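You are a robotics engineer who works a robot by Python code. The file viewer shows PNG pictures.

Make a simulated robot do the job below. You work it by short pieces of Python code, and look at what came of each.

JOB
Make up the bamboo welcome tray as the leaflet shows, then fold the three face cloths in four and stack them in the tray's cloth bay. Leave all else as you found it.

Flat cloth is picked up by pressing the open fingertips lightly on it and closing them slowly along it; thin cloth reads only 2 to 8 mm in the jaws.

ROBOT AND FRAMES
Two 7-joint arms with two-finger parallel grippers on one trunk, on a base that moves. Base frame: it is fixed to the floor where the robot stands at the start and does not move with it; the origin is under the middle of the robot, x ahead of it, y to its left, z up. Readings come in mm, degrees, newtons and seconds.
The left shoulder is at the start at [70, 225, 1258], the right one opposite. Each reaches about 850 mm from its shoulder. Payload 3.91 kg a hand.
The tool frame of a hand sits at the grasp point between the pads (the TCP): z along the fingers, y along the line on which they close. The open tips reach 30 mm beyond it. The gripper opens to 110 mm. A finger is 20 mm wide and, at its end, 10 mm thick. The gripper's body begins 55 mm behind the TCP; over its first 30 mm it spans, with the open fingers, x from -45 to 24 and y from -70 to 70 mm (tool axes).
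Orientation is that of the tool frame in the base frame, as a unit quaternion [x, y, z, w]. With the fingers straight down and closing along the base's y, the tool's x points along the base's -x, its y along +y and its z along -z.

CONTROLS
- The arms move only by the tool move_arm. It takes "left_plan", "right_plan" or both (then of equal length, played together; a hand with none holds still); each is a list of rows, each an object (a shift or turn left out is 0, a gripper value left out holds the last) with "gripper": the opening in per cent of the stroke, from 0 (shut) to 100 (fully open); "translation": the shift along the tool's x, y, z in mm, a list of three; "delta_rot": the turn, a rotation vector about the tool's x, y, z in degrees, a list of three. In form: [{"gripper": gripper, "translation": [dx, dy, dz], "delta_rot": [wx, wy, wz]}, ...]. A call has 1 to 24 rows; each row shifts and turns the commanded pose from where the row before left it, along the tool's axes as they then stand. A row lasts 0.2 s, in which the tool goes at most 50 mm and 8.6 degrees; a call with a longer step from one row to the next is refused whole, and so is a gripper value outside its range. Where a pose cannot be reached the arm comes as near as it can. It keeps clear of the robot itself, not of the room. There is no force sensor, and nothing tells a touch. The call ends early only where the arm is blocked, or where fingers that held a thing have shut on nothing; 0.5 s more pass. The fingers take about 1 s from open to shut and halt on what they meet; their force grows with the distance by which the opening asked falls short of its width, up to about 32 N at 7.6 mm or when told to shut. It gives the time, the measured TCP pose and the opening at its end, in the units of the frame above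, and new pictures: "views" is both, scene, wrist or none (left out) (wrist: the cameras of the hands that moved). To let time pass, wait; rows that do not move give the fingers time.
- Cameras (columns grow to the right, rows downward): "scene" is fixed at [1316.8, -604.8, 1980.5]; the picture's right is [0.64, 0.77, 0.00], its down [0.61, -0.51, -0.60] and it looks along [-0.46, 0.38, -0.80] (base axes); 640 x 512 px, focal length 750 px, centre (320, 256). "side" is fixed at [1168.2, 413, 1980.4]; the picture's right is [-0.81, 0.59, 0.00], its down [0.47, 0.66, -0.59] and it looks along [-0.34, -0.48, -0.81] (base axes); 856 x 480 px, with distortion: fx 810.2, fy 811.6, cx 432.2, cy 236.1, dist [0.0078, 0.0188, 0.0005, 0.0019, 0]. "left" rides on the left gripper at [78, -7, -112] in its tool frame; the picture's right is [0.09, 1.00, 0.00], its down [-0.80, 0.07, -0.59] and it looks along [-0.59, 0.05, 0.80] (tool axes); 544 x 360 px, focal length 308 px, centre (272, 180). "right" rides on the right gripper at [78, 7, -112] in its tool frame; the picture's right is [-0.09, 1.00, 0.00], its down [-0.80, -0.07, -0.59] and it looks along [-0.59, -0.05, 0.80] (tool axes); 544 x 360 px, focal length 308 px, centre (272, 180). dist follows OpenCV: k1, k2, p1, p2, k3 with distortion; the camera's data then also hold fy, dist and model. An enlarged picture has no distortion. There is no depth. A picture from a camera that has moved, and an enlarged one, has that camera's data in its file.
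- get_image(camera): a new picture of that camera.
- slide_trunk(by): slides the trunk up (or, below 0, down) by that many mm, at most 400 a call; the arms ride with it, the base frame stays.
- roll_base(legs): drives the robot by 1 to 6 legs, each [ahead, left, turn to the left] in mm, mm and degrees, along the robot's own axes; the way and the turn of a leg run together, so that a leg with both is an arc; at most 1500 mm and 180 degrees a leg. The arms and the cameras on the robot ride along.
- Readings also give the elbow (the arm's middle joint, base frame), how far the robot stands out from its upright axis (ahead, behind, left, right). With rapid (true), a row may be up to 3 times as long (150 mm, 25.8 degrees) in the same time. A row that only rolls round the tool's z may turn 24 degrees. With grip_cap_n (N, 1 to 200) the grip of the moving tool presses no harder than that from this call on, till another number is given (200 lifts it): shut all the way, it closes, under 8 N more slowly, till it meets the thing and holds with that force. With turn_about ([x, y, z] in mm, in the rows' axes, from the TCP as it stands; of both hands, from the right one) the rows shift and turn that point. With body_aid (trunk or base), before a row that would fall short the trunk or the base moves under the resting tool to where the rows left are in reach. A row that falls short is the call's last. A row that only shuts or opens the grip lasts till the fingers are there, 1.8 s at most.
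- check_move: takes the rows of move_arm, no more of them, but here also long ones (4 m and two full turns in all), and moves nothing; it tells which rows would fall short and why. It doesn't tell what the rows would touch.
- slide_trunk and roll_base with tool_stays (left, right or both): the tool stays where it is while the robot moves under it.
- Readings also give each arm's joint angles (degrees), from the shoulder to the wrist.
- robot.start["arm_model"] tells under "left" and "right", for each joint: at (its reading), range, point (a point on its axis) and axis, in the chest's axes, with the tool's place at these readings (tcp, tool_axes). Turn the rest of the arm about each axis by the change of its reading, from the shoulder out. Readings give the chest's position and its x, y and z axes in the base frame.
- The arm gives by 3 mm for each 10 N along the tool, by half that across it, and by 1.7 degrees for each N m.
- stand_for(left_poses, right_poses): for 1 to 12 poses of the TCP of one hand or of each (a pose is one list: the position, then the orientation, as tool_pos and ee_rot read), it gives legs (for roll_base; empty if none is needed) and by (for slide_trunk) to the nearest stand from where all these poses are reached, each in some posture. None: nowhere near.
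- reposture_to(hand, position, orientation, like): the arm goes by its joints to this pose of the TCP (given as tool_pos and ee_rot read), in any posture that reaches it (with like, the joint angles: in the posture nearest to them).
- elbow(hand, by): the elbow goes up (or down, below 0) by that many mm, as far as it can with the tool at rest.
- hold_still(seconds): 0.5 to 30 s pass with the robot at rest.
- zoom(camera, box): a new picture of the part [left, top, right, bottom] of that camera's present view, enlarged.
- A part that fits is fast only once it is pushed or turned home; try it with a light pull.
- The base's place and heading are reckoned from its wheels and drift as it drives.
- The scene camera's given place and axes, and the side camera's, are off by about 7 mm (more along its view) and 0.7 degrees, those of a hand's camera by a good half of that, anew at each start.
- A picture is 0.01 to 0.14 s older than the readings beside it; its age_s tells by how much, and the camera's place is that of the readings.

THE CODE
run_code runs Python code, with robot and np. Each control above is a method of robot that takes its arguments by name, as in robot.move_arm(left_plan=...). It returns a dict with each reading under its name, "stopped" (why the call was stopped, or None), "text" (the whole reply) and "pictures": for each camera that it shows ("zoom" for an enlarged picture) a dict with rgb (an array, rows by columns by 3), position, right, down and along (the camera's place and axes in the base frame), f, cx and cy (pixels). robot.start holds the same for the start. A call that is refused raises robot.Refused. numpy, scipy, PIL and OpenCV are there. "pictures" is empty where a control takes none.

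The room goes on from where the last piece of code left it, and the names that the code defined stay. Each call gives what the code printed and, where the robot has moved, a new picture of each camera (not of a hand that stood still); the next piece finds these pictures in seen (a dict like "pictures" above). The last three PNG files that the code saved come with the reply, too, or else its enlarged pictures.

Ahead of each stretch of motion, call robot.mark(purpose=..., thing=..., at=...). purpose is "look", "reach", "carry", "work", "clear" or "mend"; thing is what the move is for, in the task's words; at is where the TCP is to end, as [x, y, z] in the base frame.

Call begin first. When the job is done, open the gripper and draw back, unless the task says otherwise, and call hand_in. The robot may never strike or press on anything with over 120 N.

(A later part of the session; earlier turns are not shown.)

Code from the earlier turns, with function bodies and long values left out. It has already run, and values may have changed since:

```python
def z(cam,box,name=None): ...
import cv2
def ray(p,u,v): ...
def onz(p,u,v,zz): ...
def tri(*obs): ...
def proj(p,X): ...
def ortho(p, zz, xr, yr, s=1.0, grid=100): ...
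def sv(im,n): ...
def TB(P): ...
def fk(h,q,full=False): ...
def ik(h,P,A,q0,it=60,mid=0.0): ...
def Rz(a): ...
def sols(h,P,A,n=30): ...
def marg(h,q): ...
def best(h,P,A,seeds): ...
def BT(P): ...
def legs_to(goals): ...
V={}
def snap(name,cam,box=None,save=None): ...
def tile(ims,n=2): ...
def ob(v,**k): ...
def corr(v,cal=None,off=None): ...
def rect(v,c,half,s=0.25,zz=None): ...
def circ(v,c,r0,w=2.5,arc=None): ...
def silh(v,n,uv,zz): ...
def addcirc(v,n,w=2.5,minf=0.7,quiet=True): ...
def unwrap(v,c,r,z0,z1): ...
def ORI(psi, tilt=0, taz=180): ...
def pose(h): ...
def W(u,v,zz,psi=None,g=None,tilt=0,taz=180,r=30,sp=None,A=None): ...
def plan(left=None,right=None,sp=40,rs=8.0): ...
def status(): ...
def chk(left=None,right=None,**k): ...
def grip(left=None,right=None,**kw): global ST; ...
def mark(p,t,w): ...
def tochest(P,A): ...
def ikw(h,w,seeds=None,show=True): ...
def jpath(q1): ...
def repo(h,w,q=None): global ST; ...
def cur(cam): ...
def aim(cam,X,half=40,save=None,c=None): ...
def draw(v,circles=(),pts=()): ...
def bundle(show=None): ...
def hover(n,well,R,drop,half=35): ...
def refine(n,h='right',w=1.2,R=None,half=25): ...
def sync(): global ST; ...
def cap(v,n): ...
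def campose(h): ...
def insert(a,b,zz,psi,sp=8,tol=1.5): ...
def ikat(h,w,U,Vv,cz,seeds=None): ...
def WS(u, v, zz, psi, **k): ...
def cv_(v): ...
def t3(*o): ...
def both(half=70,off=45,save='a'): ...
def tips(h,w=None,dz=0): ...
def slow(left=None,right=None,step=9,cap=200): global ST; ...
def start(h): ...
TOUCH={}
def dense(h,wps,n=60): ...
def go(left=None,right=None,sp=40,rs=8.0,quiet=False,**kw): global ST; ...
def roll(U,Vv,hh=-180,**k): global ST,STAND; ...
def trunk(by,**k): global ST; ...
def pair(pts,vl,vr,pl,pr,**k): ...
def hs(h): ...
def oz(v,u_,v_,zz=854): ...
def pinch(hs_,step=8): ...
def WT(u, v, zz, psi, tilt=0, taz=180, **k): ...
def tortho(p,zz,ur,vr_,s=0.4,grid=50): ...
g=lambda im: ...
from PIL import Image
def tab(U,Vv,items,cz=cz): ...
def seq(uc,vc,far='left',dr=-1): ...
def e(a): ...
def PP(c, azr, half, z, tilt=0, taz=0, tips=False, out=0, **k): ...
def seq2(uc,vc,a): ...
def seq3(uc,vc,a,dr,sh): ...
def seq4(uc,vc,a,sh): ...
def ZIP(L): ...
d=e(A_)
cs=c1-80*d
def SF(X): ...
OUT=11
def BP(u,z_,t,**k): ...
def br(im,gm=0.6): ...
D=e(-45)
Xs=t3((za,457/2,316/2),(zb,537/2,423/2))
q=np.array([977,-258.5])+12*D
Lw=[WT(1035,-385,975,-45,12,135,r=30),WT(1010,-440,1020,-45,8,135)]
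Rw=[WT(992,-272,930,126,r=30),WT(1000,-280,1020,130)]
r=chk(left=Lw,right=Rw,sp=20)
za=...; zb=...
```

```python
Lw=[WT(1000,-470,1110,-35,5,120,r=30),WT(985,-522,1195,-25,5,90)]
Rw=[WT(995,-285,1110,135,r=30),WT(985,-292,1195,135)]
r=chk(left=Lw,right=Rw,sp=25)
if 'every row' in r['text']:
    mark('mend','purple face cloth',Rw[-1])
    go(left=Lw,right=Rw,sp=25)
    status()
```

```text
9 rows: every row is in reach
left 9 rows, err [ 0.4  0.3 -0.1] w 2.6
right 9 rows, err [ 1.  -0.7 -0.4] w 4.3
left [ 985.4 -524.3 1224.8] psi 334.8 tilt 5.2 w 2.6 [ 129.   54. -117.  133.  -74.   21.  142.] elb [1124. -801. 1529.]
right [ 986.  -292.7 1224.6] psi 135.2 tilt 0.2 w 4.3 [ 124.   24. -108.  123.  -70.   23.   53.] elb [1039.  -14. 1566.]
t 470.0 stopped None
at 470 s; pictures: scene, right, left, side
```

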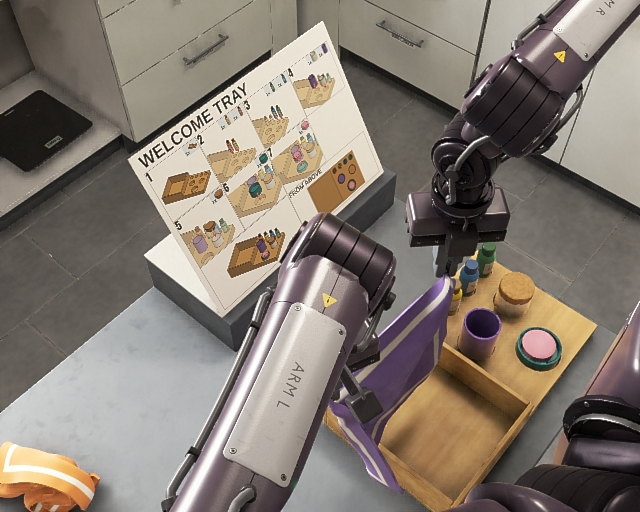

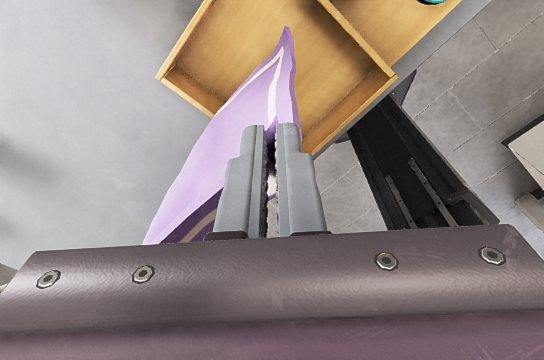

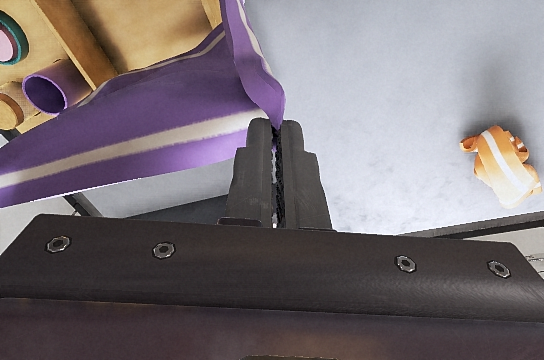

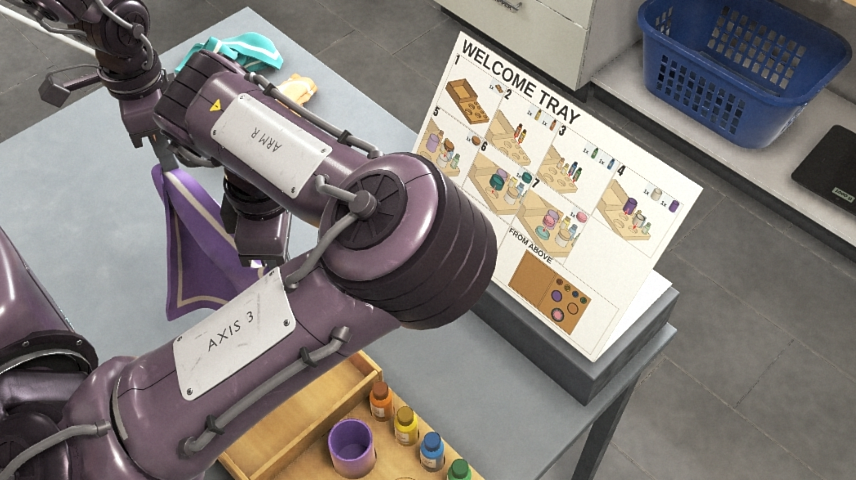

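```python
mark('mend','purple face cloth',BT([955,-706,1225]))
roll(1312,-642)
ST=robot.hold_still(seconds=2)
status()
```

```text
base [1310.3 -645.3] -172.0 None
left [ 946.3 -824.5 1224.7] psi 334.5 tilt 5.2 w 2.6 [ 129.   54. -117.  133.  -74.   21.  142.] elb [ 1084. -1103.  1529.]
right [ 948.5 -593.1 1224.5] psi 134.9 tilt 0.2 w 4.3 [ 124.   24. -108.  123.  -70.   23.   53.] elb [1003. -315. 1566.]
t 474.9 stopped None
at 475 s; pictures: scene, right, left, side
```

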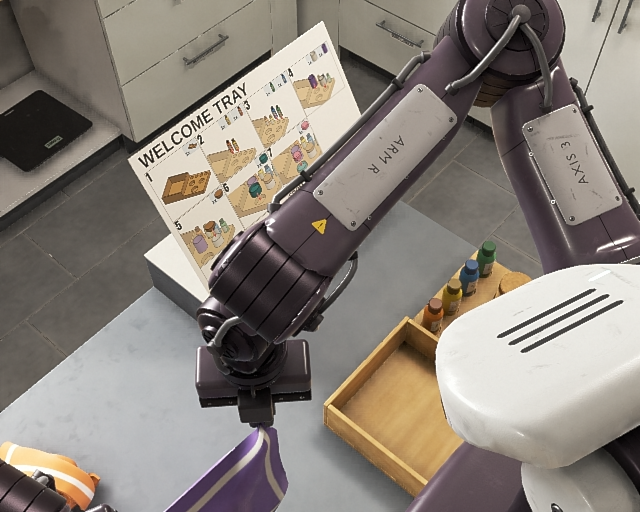

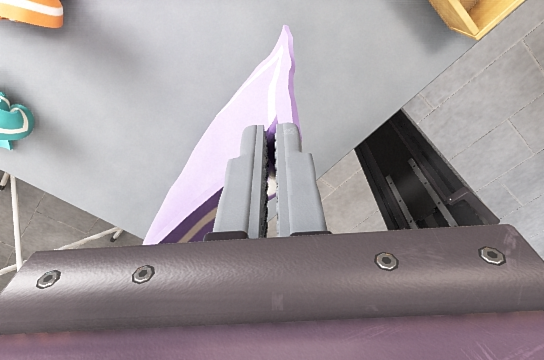

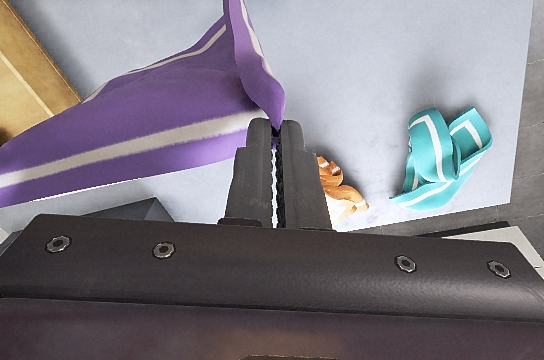

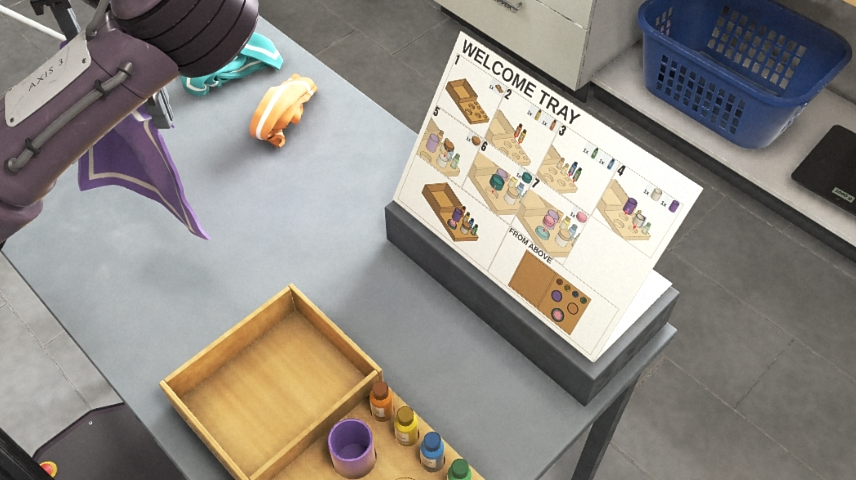

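```python
pts=[(1062,1128,12),(1010,1098,12),(935,1058,10),(850,975,6),(795,880,3),(770,859,0)]
Lw=[WT(u,-742-(i/5)*4,z_,-30,t,0,r=30) for i,(u,z_,t) in enumerate(pts)]
Rw=[WT(u+2,-508,z_,135,t,0,r=30) for i,(u,z_,t) in enumerate(pts)]
for w in (Lw[0],Rw[0]): w['sp']=26
r=chk(left=Lw,right=Rw,sp=22)
if 'every row' in r['text']:
    mark('mend','purple face cloth',Lw[-1])
    go(left=Lw,right=Rw,sp=22)
    status()
```

```text
25 rows: every row is in reach
left 25 rows, err [-2.1  0.4  0. ] w 2.6
right 25 rows, err [-1.2 -0.  -0.5] w 4.2
left [ 767.9 -745.6  889. ] psi 329.9 tilt 0.2 w 2.6 [  76.    7. -127.   54.  -50.    9.  115.] elb [ 949. -891. 1332.]
right [ 770.8 -508.   888.5] psi 134.9 tilt 0.2 w 4.2 [  77.   12. -128.   58.  -48.    9.    8.] elb [ 955. -373. 1339.]
t 482.4 stopped None
at 482 s; pictures: scene, right, left, side
```

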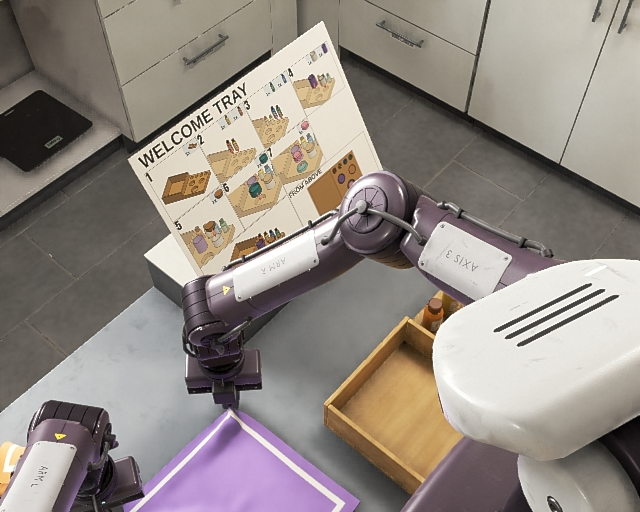

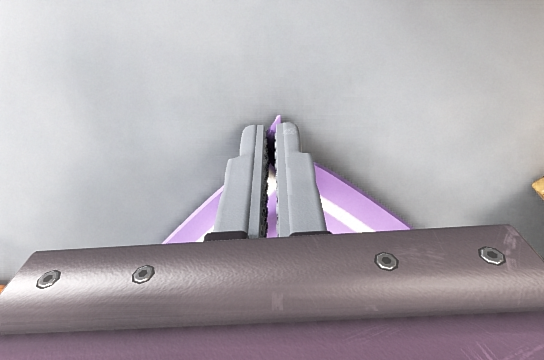

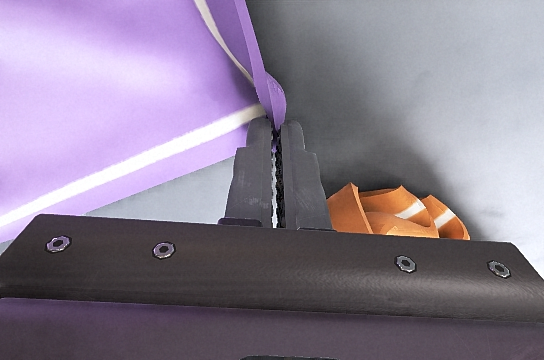

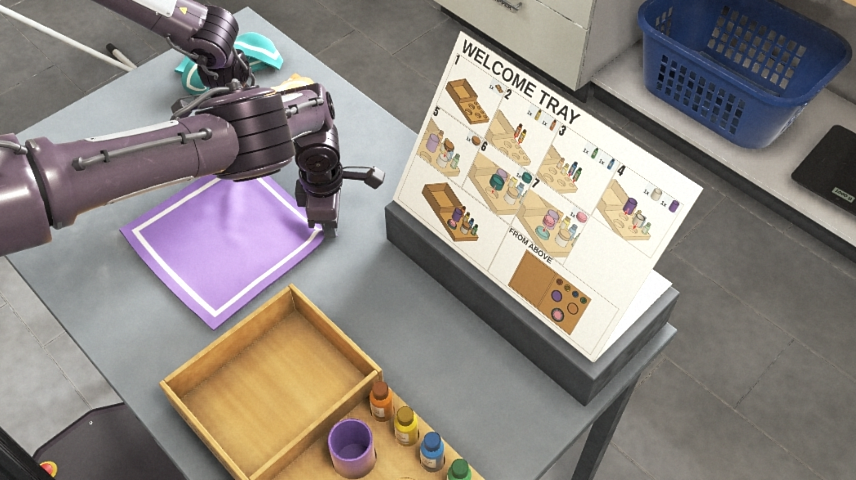

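```python
mark('clear','purple face cloth',W(890,-740,985))
grip(left=44,right=44)
Lw=[W(763,-751,925,-35,g=50,r=25,sp=16),W(890,-738,985,-90,g=72)]
Rw=[W(766,-504,925,135,g=50,r=25,sp=16),W(890,-508,985,90,g=72)]
go(left=Lw,right=Rw,sp=30)
a=hs('left');b=hs('right');s1=hs('scene');s2=hs('side')
ur=(720,1080);vr_=(-800,-430)
sv(tile([tortho(cv_(v),854,ur,vr_,0.7) for v in (a,b,s1,s2)],2),'a')
```

```text
left width 44.3 None
right width 44.2 None
left 11 rows, err [ 0.5  0.3 -0.3] w 70.2
right 11 rows, err [-0.  -0.2 -0.3] w 73.3
at 487 s; pictures: scene, right, left, side, a.png
```

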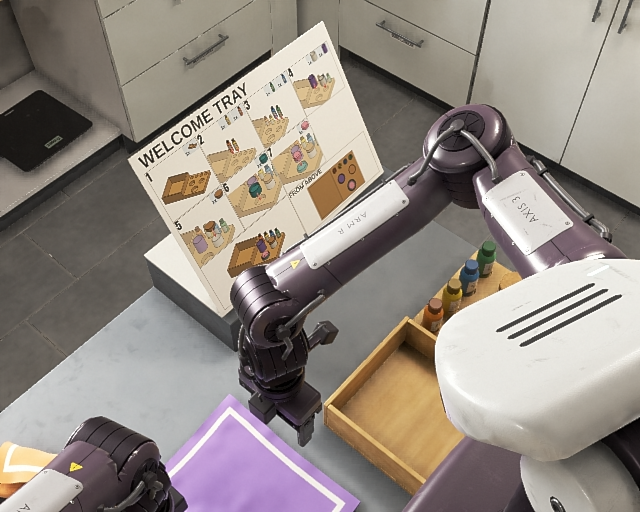

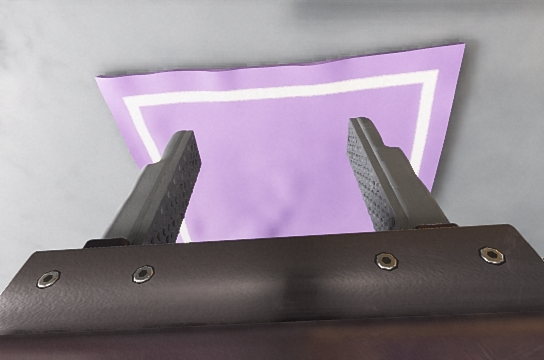

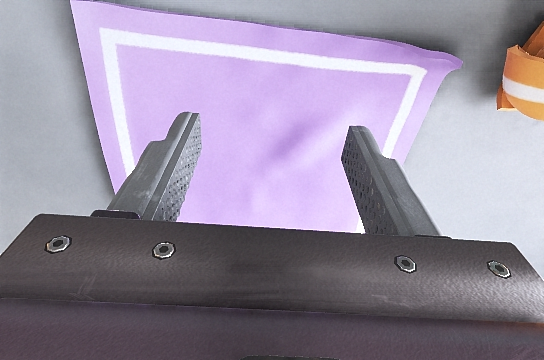

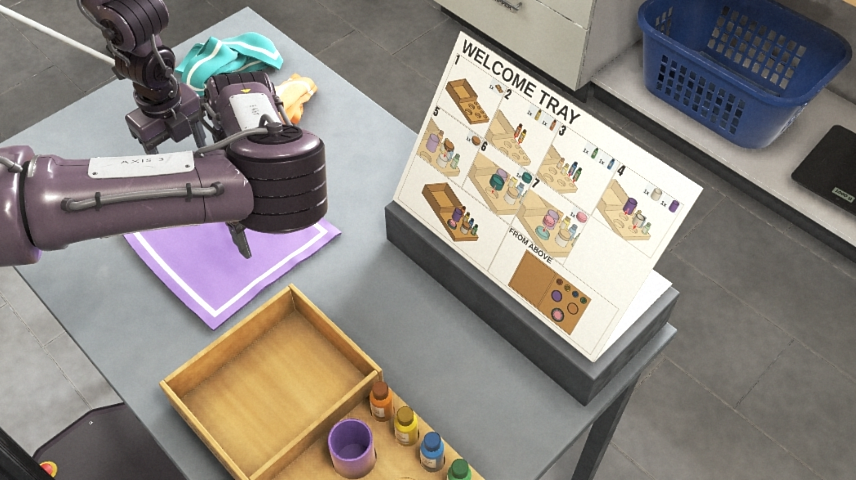

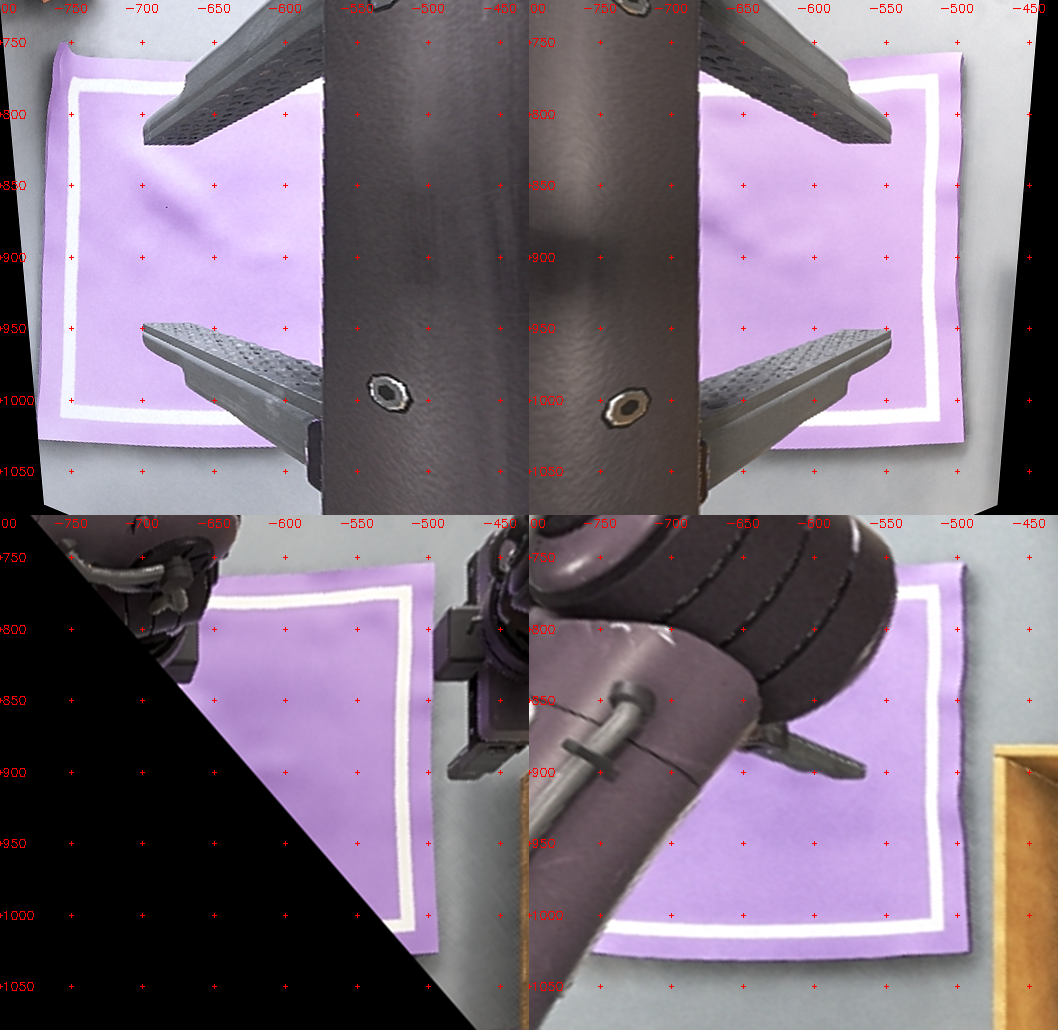

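```python
def fold1_pinch(pl,pr,name,az=90):
    Lw=[W(*pl,905,az-180,g=72,r=10),W(*pl,882,az-180,g=72,sp=10)]
    Rw=[W(*pr,905,az,g=72,r=10),W(*pr,882,az,g=72,sp=10)]
    mark('reach',name,Lw[-1])
    go(left=Lw,right=Rw,sp=30)
    TOUCH['left']=TOUCH['right']=True
    pinch(['left','right'])
fold1_pinch((896,-750),(895.5,-515),'purple face cloth')
a=hs('left');b=hs('right')
sv(tile([tortho(cv_(a),854,(760,1030),(-790,-690),0.3,grid=20),tortho(cv_(b),854,(760,1030),(-575,-475),0.3,grid=20)],2),'a')
```

```text
left 6 rows, err [ 0.3 -0.1  2.1] w 70.2
right 6 rows, err [0.6 0.  1.9] w 71.8
left width 14.1 [ 895.5 -749.3  884.1] None
right width 15.0 [ 895.3 -515.7  883.9] None
left width 7.8 None
right width 7.8 None
at 499 s; pictures: scene, right, left, side, a.png
```

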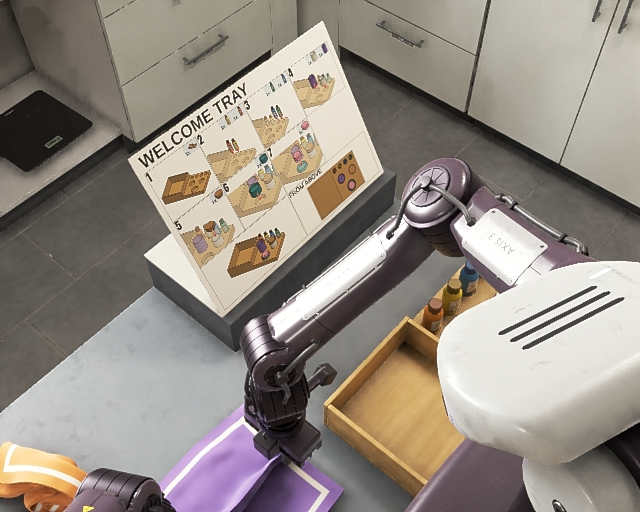

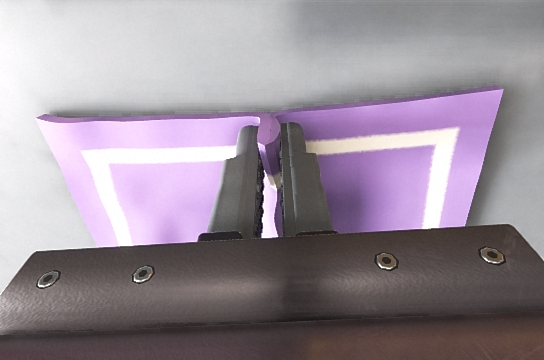

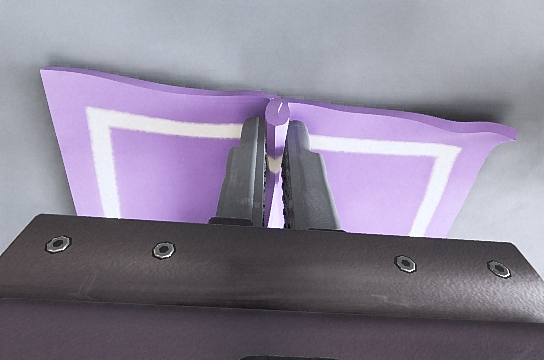

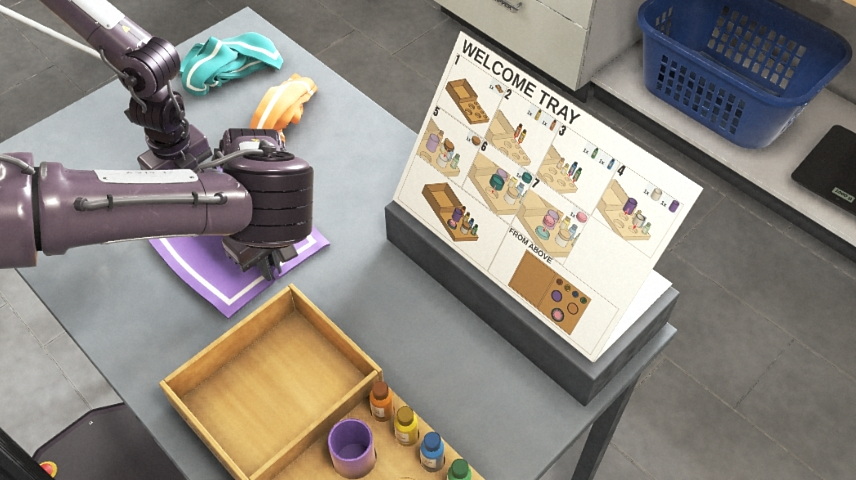

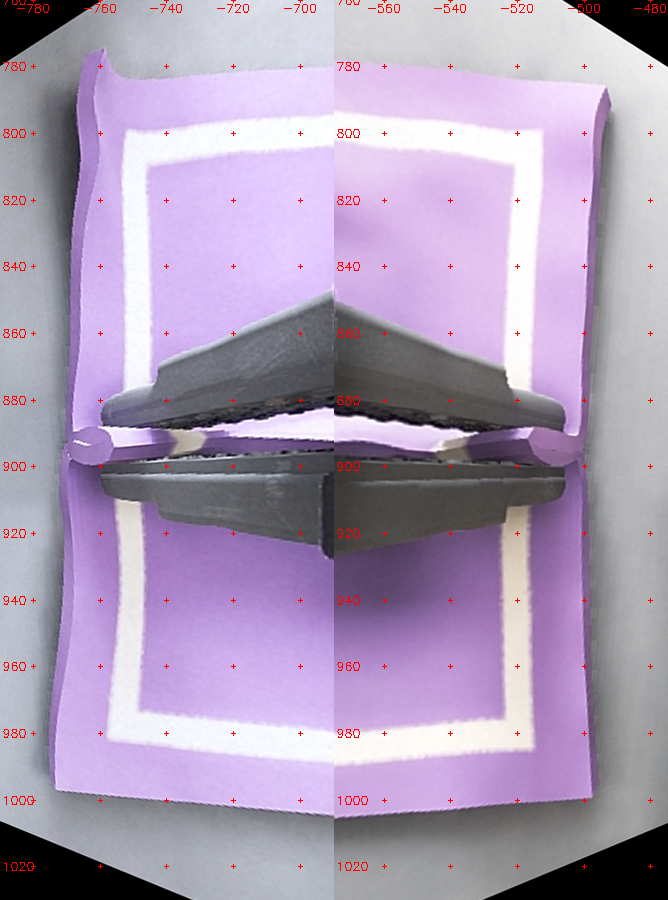

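```python
def fold1_lay(c0,hf,name,c1=np.array([952.,-622]),az0=90,A_=36,run=True):
    d=e(A_);AZ=90+A_;c0=np.array(c0,float)
    L=[PP(c0,az0,hf,975,r=30),PP((c0+c1+60*d)/2,(az0+AZ)/2,hf,1008,r=30),PP(c1+60*d,AZ,hf,1008,r=0)]
    L2=[PP(c1+25*d,AZ,hf,985,4,A_),PP(c1-30*d,AZ,hf,960,9,A_),PP(c1-90*d,AZ,hf,912,12,A_),PP(c1-110*d,AZ,hf,894,10,A_),PP(c1-123*d,AZ,hf,891,7,A_)]
    Lw,Rw=ZIP(L);Lw2,Rw2=ZIP(L2)
    r=chk(left=Lw+Lw2,right=Rw+Rw2,sp=22,rs=5)
    if 'every row' in r['text'] and run:
        mark('work',name,Lw2[-1])
        go(left=Lw,right=Rw,sp=22,rs=5);TOUCH['left']=TOUCH['right']=False
        go(left=Lw2,right=Rw2,sp=16)
c1=np.array([952.,-622]);hf=117
fold1_lay((895.5,-632.5),hf,'purple face cloth')
z3=aim('side',BT([905,-645,860]),95);sv(V[z3]['p']['rgb'],'a')
```

```text
24 rows: every row is in reach
left 14 rows, err [0.  0.5 0.4] w 6.6
right 14 rows, err [ 0.4 -0.3 -0.3] w 4.6
left 15 rows, err [-0.4  0.3 -0.4] w 6.4
right 15 rows, err [-0.5 -0.3 -0.1] w 4.6
at 507 s; pictures: scene, right, left, side, a.png
```

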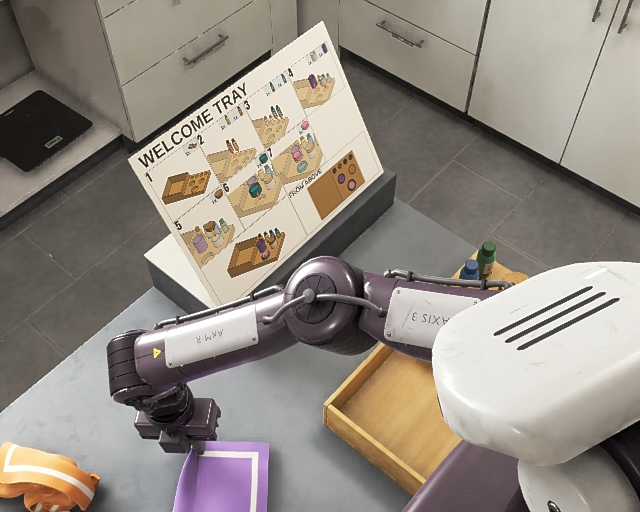

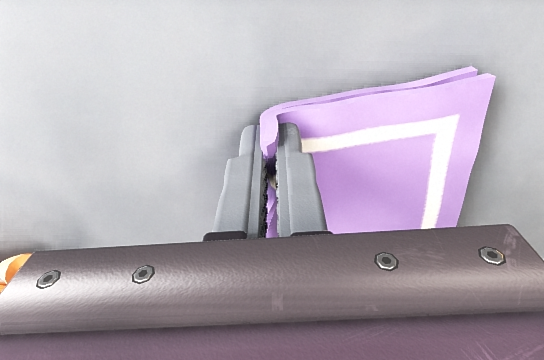

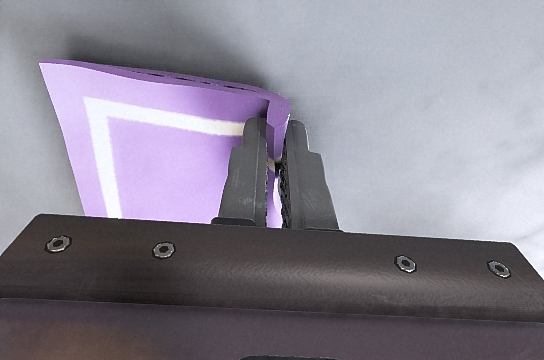

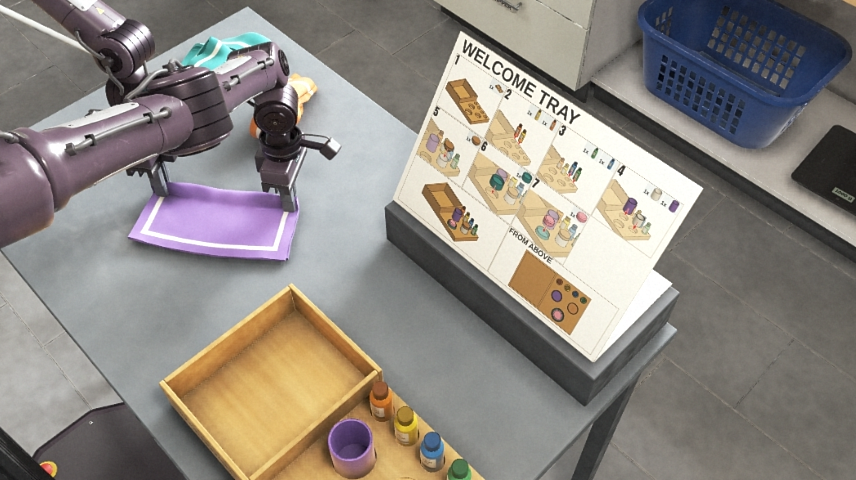

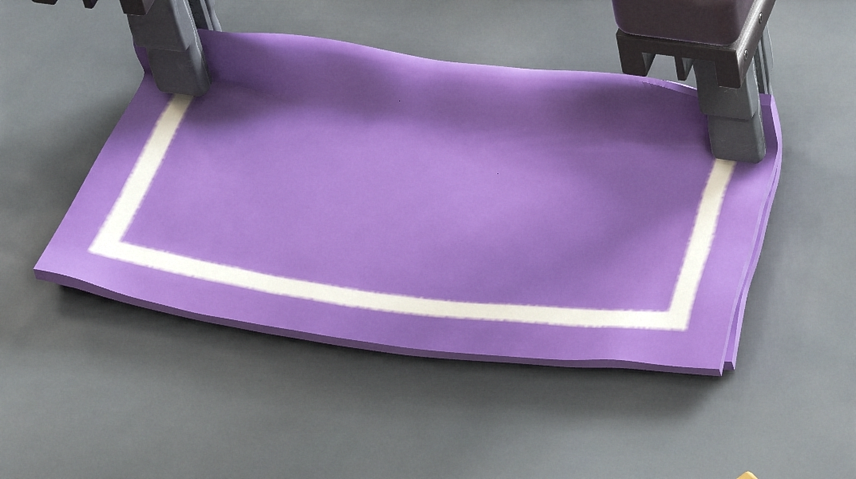

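```python
snap('z1','left',[20,25,200,145]);sv(cv2.resize(br(V['z1']['p']['rgb'],0.8),None,fx=2,fy=2),'a')
z5=aim('side',BT([1015,-745,858]),30);sv(br(V[z5]['p']['rgb'],0.7),'b')
```

```text
at 507 s; pictures: a.png, b.png
```

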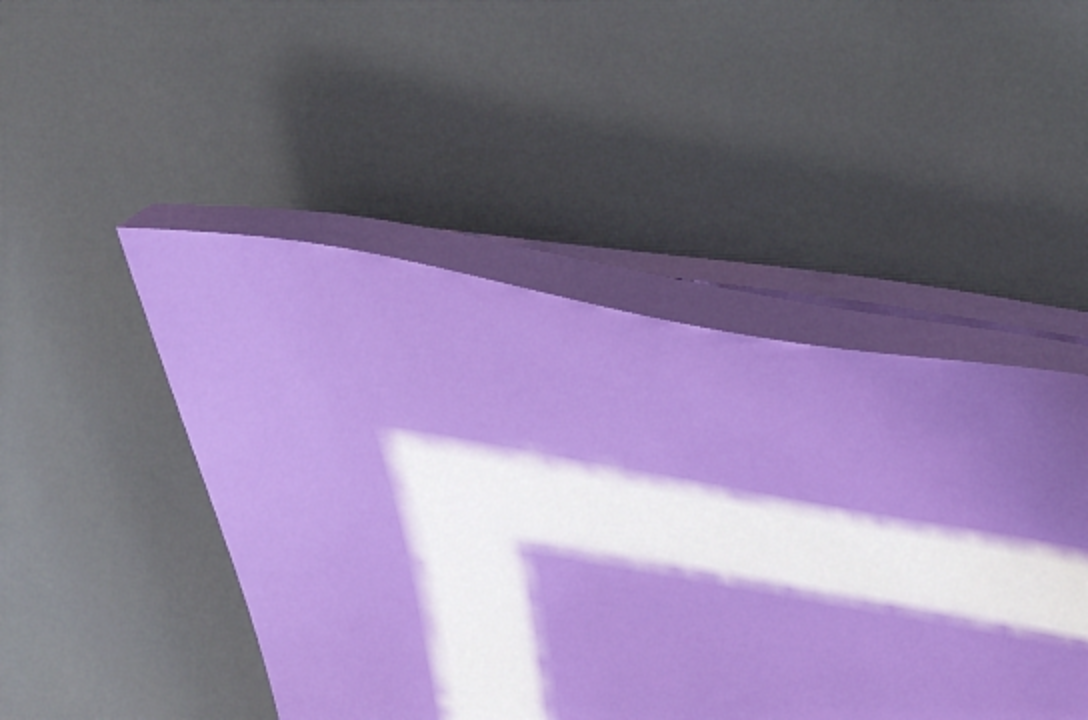

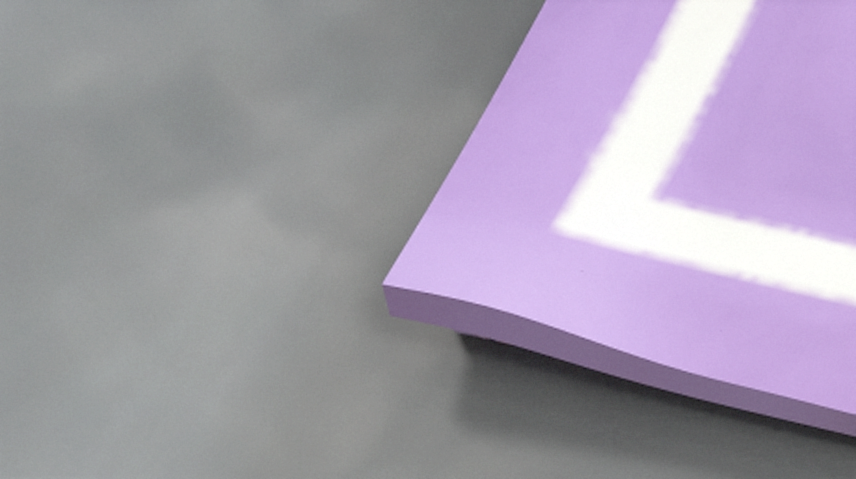

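```python
def fold1_release(hf,name,c1=np.array([952.,-622]),A_=36):
    global a,b,cs,d
    d=e(A_);AZ=90+A_;cs=c1-80*d
    L3=[PP(c1-130*d,AZ,hf,893,6,A_,g=26,sp=3,r=3),PP(c1-152*d,AZ,hf,899,0,A_,g=28,sp=9,r=5),PP(c1-154*d,AZ,hf,935,0,A_,g=45,sp=18,r=15),
        PP(c1-120*d,AZ-30,105,965,g=60,out=4),PP(c1-95*d,AZ-60,85,965,g=66,out=8),PP(cs,A_,54,950,g=66,out=12)]
    Lw3,Rw3=ZIP(L3)
    r=chk(left=Lw3,right=Rw3,sp=35)
    if 'every row' in r['text']:
        mark('clear',name,Lw3[2])
        go(left=Lw3,right=Rw3,sp=35)
        a=hs('left');b=hs('right')
        Image.fromarray(br(V[a]['p']['rgb'],1.3)).resize((1632,1080),Image.BICUBIC).crop((0,0,1632,700)).save('a.png')
        Image.fromarray(br(V[b]['p']['rgb'],1.0)).resize((1632,1080),Image.BICUBIC).crop((0,0,1632,700)).save('b.png')
fold1_release(hf,'purple face cloth')
```

```text
20 rows: every row is in reach
left 20 rows, err [-0.7  0.8 -0.5] w 66.6
right 20 rows, err [ 0.5 -0.1 -0.4] w 66.9
at 512 s; pictures: scene, right, left, side, a.png, b.png
```

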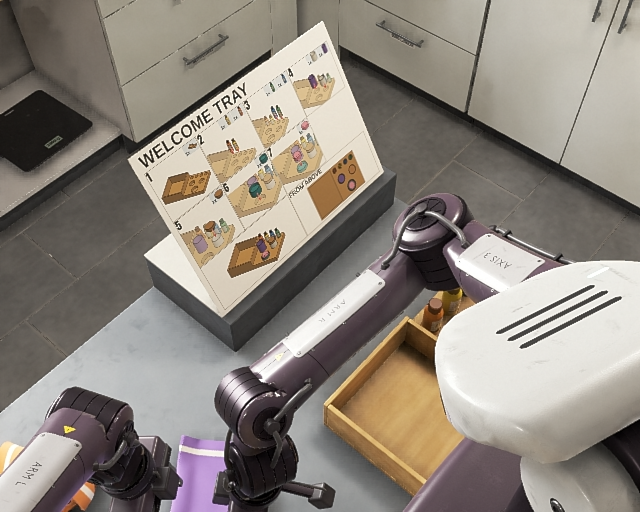

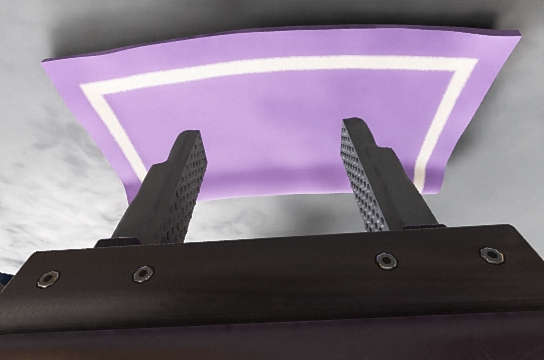

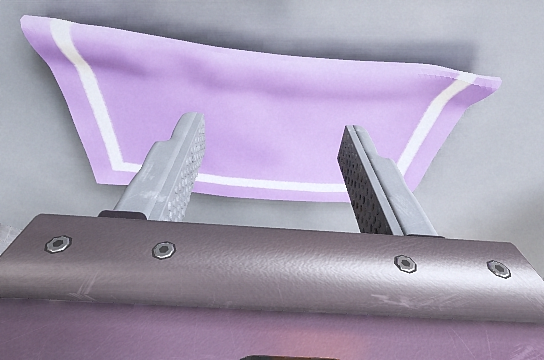

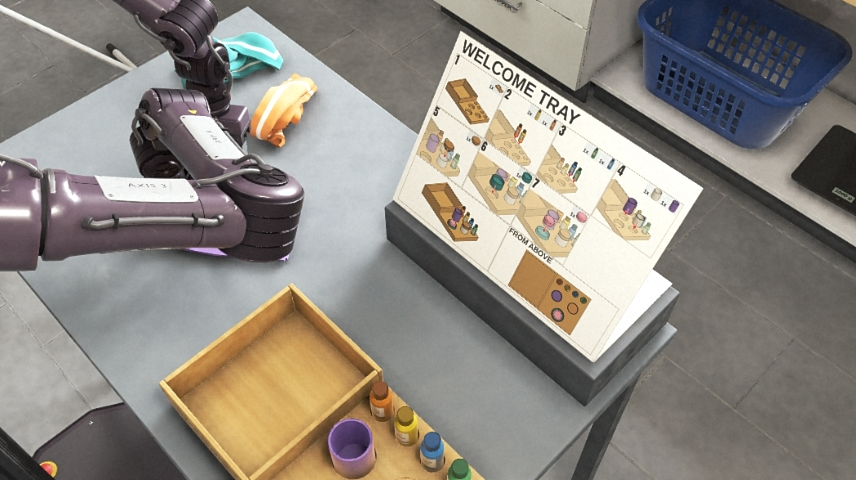

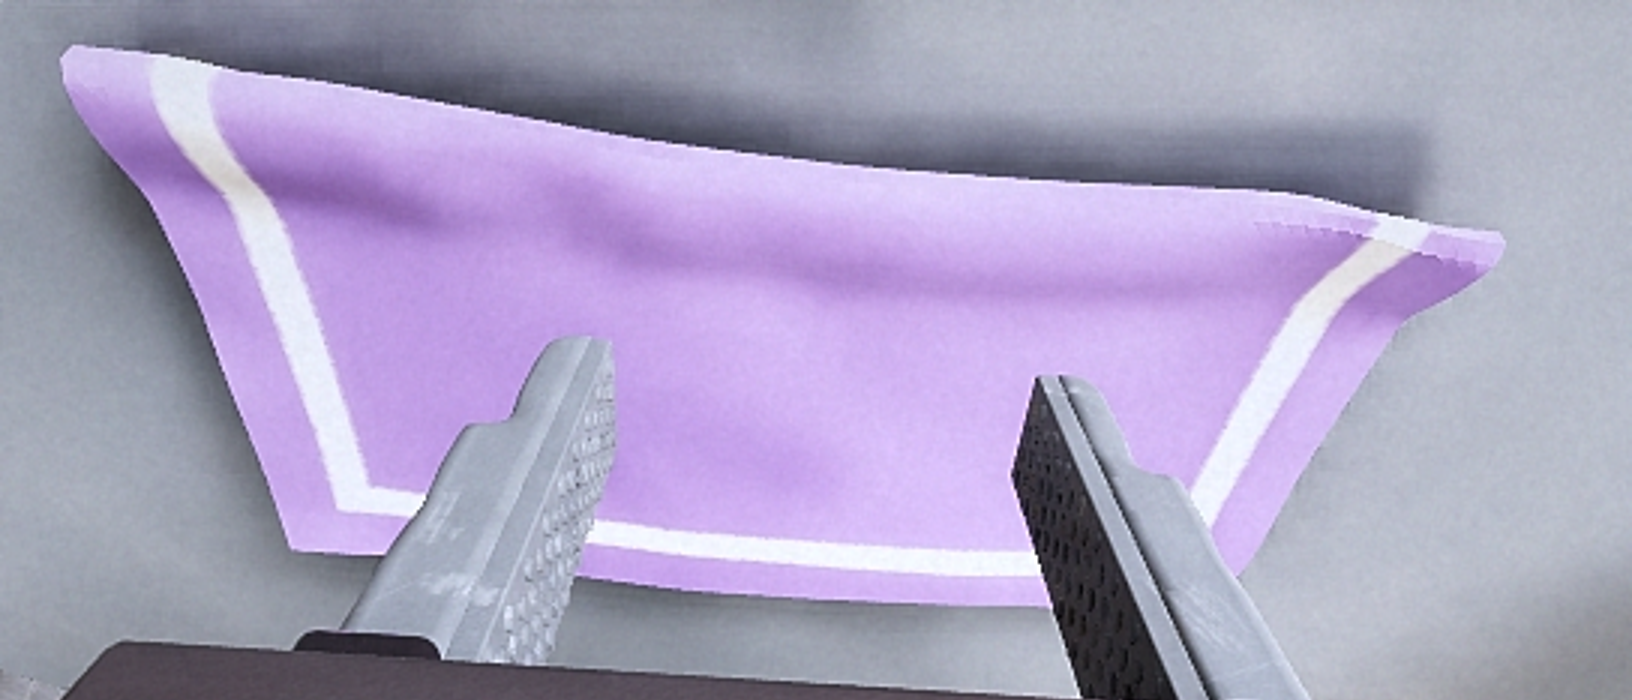

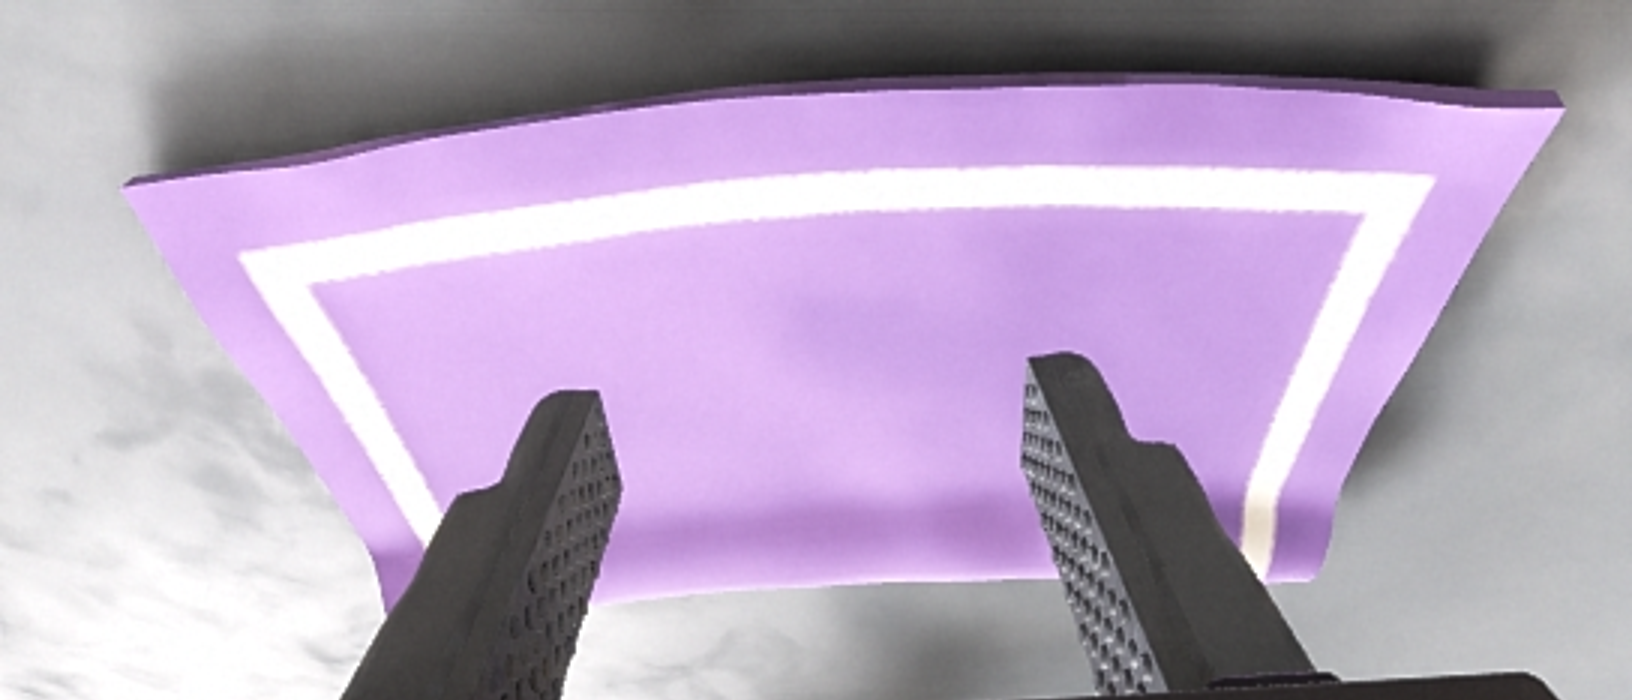

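```python
k=3
print('TL',SF(t3((a,291/k,549/k),(b,1564/k,107/k))))
print('TLs',SF(t3((a,338/k,510/k),(b,1436/k,177/k))))
print('TR',SF(oz(b,121/k,186/k,860)),'TRs',SF(oz(b,238/k,254/k,859)))
print('crL',[SF(oz(a,62/k,62/k,zz)) for zz in (870,880)],[SF(oz(b,1316/k,578/k,zz)) for zz in (870,880)])
print('crR',[SF(oz(a,1505/k,240/k,zz)) for zz in (870,880)],[SF(oz(b,385/k,612/k,zz)) for zz in (870,880)])
for zz in (870,880):
    print(zz,[SF(oz(a,x/k,y/k,zz)) for x,y in ((550,120),(800,160),(1050,178))])
    print(zz,[SF(oz(b,x/k,y/k,zz)) for x,y in ((640,600),(800,585),(1000,580))])
print([SF(oz(b,x/k,y/k,859)) for x,y in ((600,115),(800,93),(1000,86))])
```

```text
TL [  64.1 -140.2  864.9]
TLs [  50.2 -124.5  861.2]
TR [ 70.2 133.3 860. ] TRs [ 53.5 119.4 859. ]
crL [array([ -71.5, -132. ,  870. ]), array([ -76.1, -124.4,  880. ])] [array([ -66.3, -135.9,  870. ]), array([ -53.4, -128.1,  880. ])]
crR [array([-63.8, 135.1, 870. ]), array([-68.8, 126.6, 880. ])] [array([-54.6, 131.5, 870. ]), array([-42.3, 123.1, 880. ])]
870 [array([-69.5, -49.1, 870. ]), array([-66.5,  -3.8, 870. ]), array([-67.6,  43. , 870. ])]
870 [array([-56.6,  57.3, 870. ]), array([-54.5,  10.9, 870. ]), array([-58. , -45.6, 870. ])]
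880 [array([-74.2, -46.5, 880. ]), array([-71.4,  -3.9, 880. ]), array([-72.4,  40.1, 880. ])]
880 [array([-44.2,  53.4, 880. ]), array([-42.2,   9.9, 880. ]), array([-45.6, -43.3, 880. ])]
[array([ 75.3,  36.8, 859. ]), array([ 76. ,  -1.1, 859. ]), array([ 74.1, -38.2, 859. ])]
at 512 s; pictures: none, as the robot has not moved
```

```python
def fold2_pinch(cp,az,h2,name,g_=66):
    global a,b
    L=[PP(cp,az,h2,880,tips=True,out=OUT,g=g_,r=10),PP(cp,az,h2,856.7,tips=True,out=OUT,g=g_,sp=10)]
    Lw,Rw=ZIP(L)
    r=chk(left=Lw,right=Rw,sp=25)
    if 'every row' in r['text']:
        mark('reach',name,Lw[-1])
        go(left=Lw,right=Rw,sp=25)
        TOUCH['left']=TOUCH['right']=True
        pinch(['left','right'])
        a=hs('left');b=hs('right')
        Image.fromarray(br(V[a]['p']['rgb'],1.3)).resize((1632,1080),Image.BICUBIC).crop((0,100,1632,720)).save('a.png')
        Image.fromarray(br(V[b]['p']['rgb'],0.9)).resize((1632,1080),Image.BICUBIC).crop((0,100,1632,720)).save('b.png')
cp=cs+5*d+6.3*e(126);h2=44;az2=33.3
fold2_pinch(cp,az2,h2,'purple face cloth')
```

```text
6 rows: every row is in reach
left 6 rows, err [-0.8  0.6  2.2] w 66.4
right 6 rows, err [0.1 0.5 1.7] w 63.0
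left width 15.0 [ 845.5 -687.   888.3] None
right width 15.7 [ 929.4 -634.   888.6] None
left width 8.6 None
right width 9.3 None
at 520 s; pictures: scene, right, left, side, a.png, b.png
```

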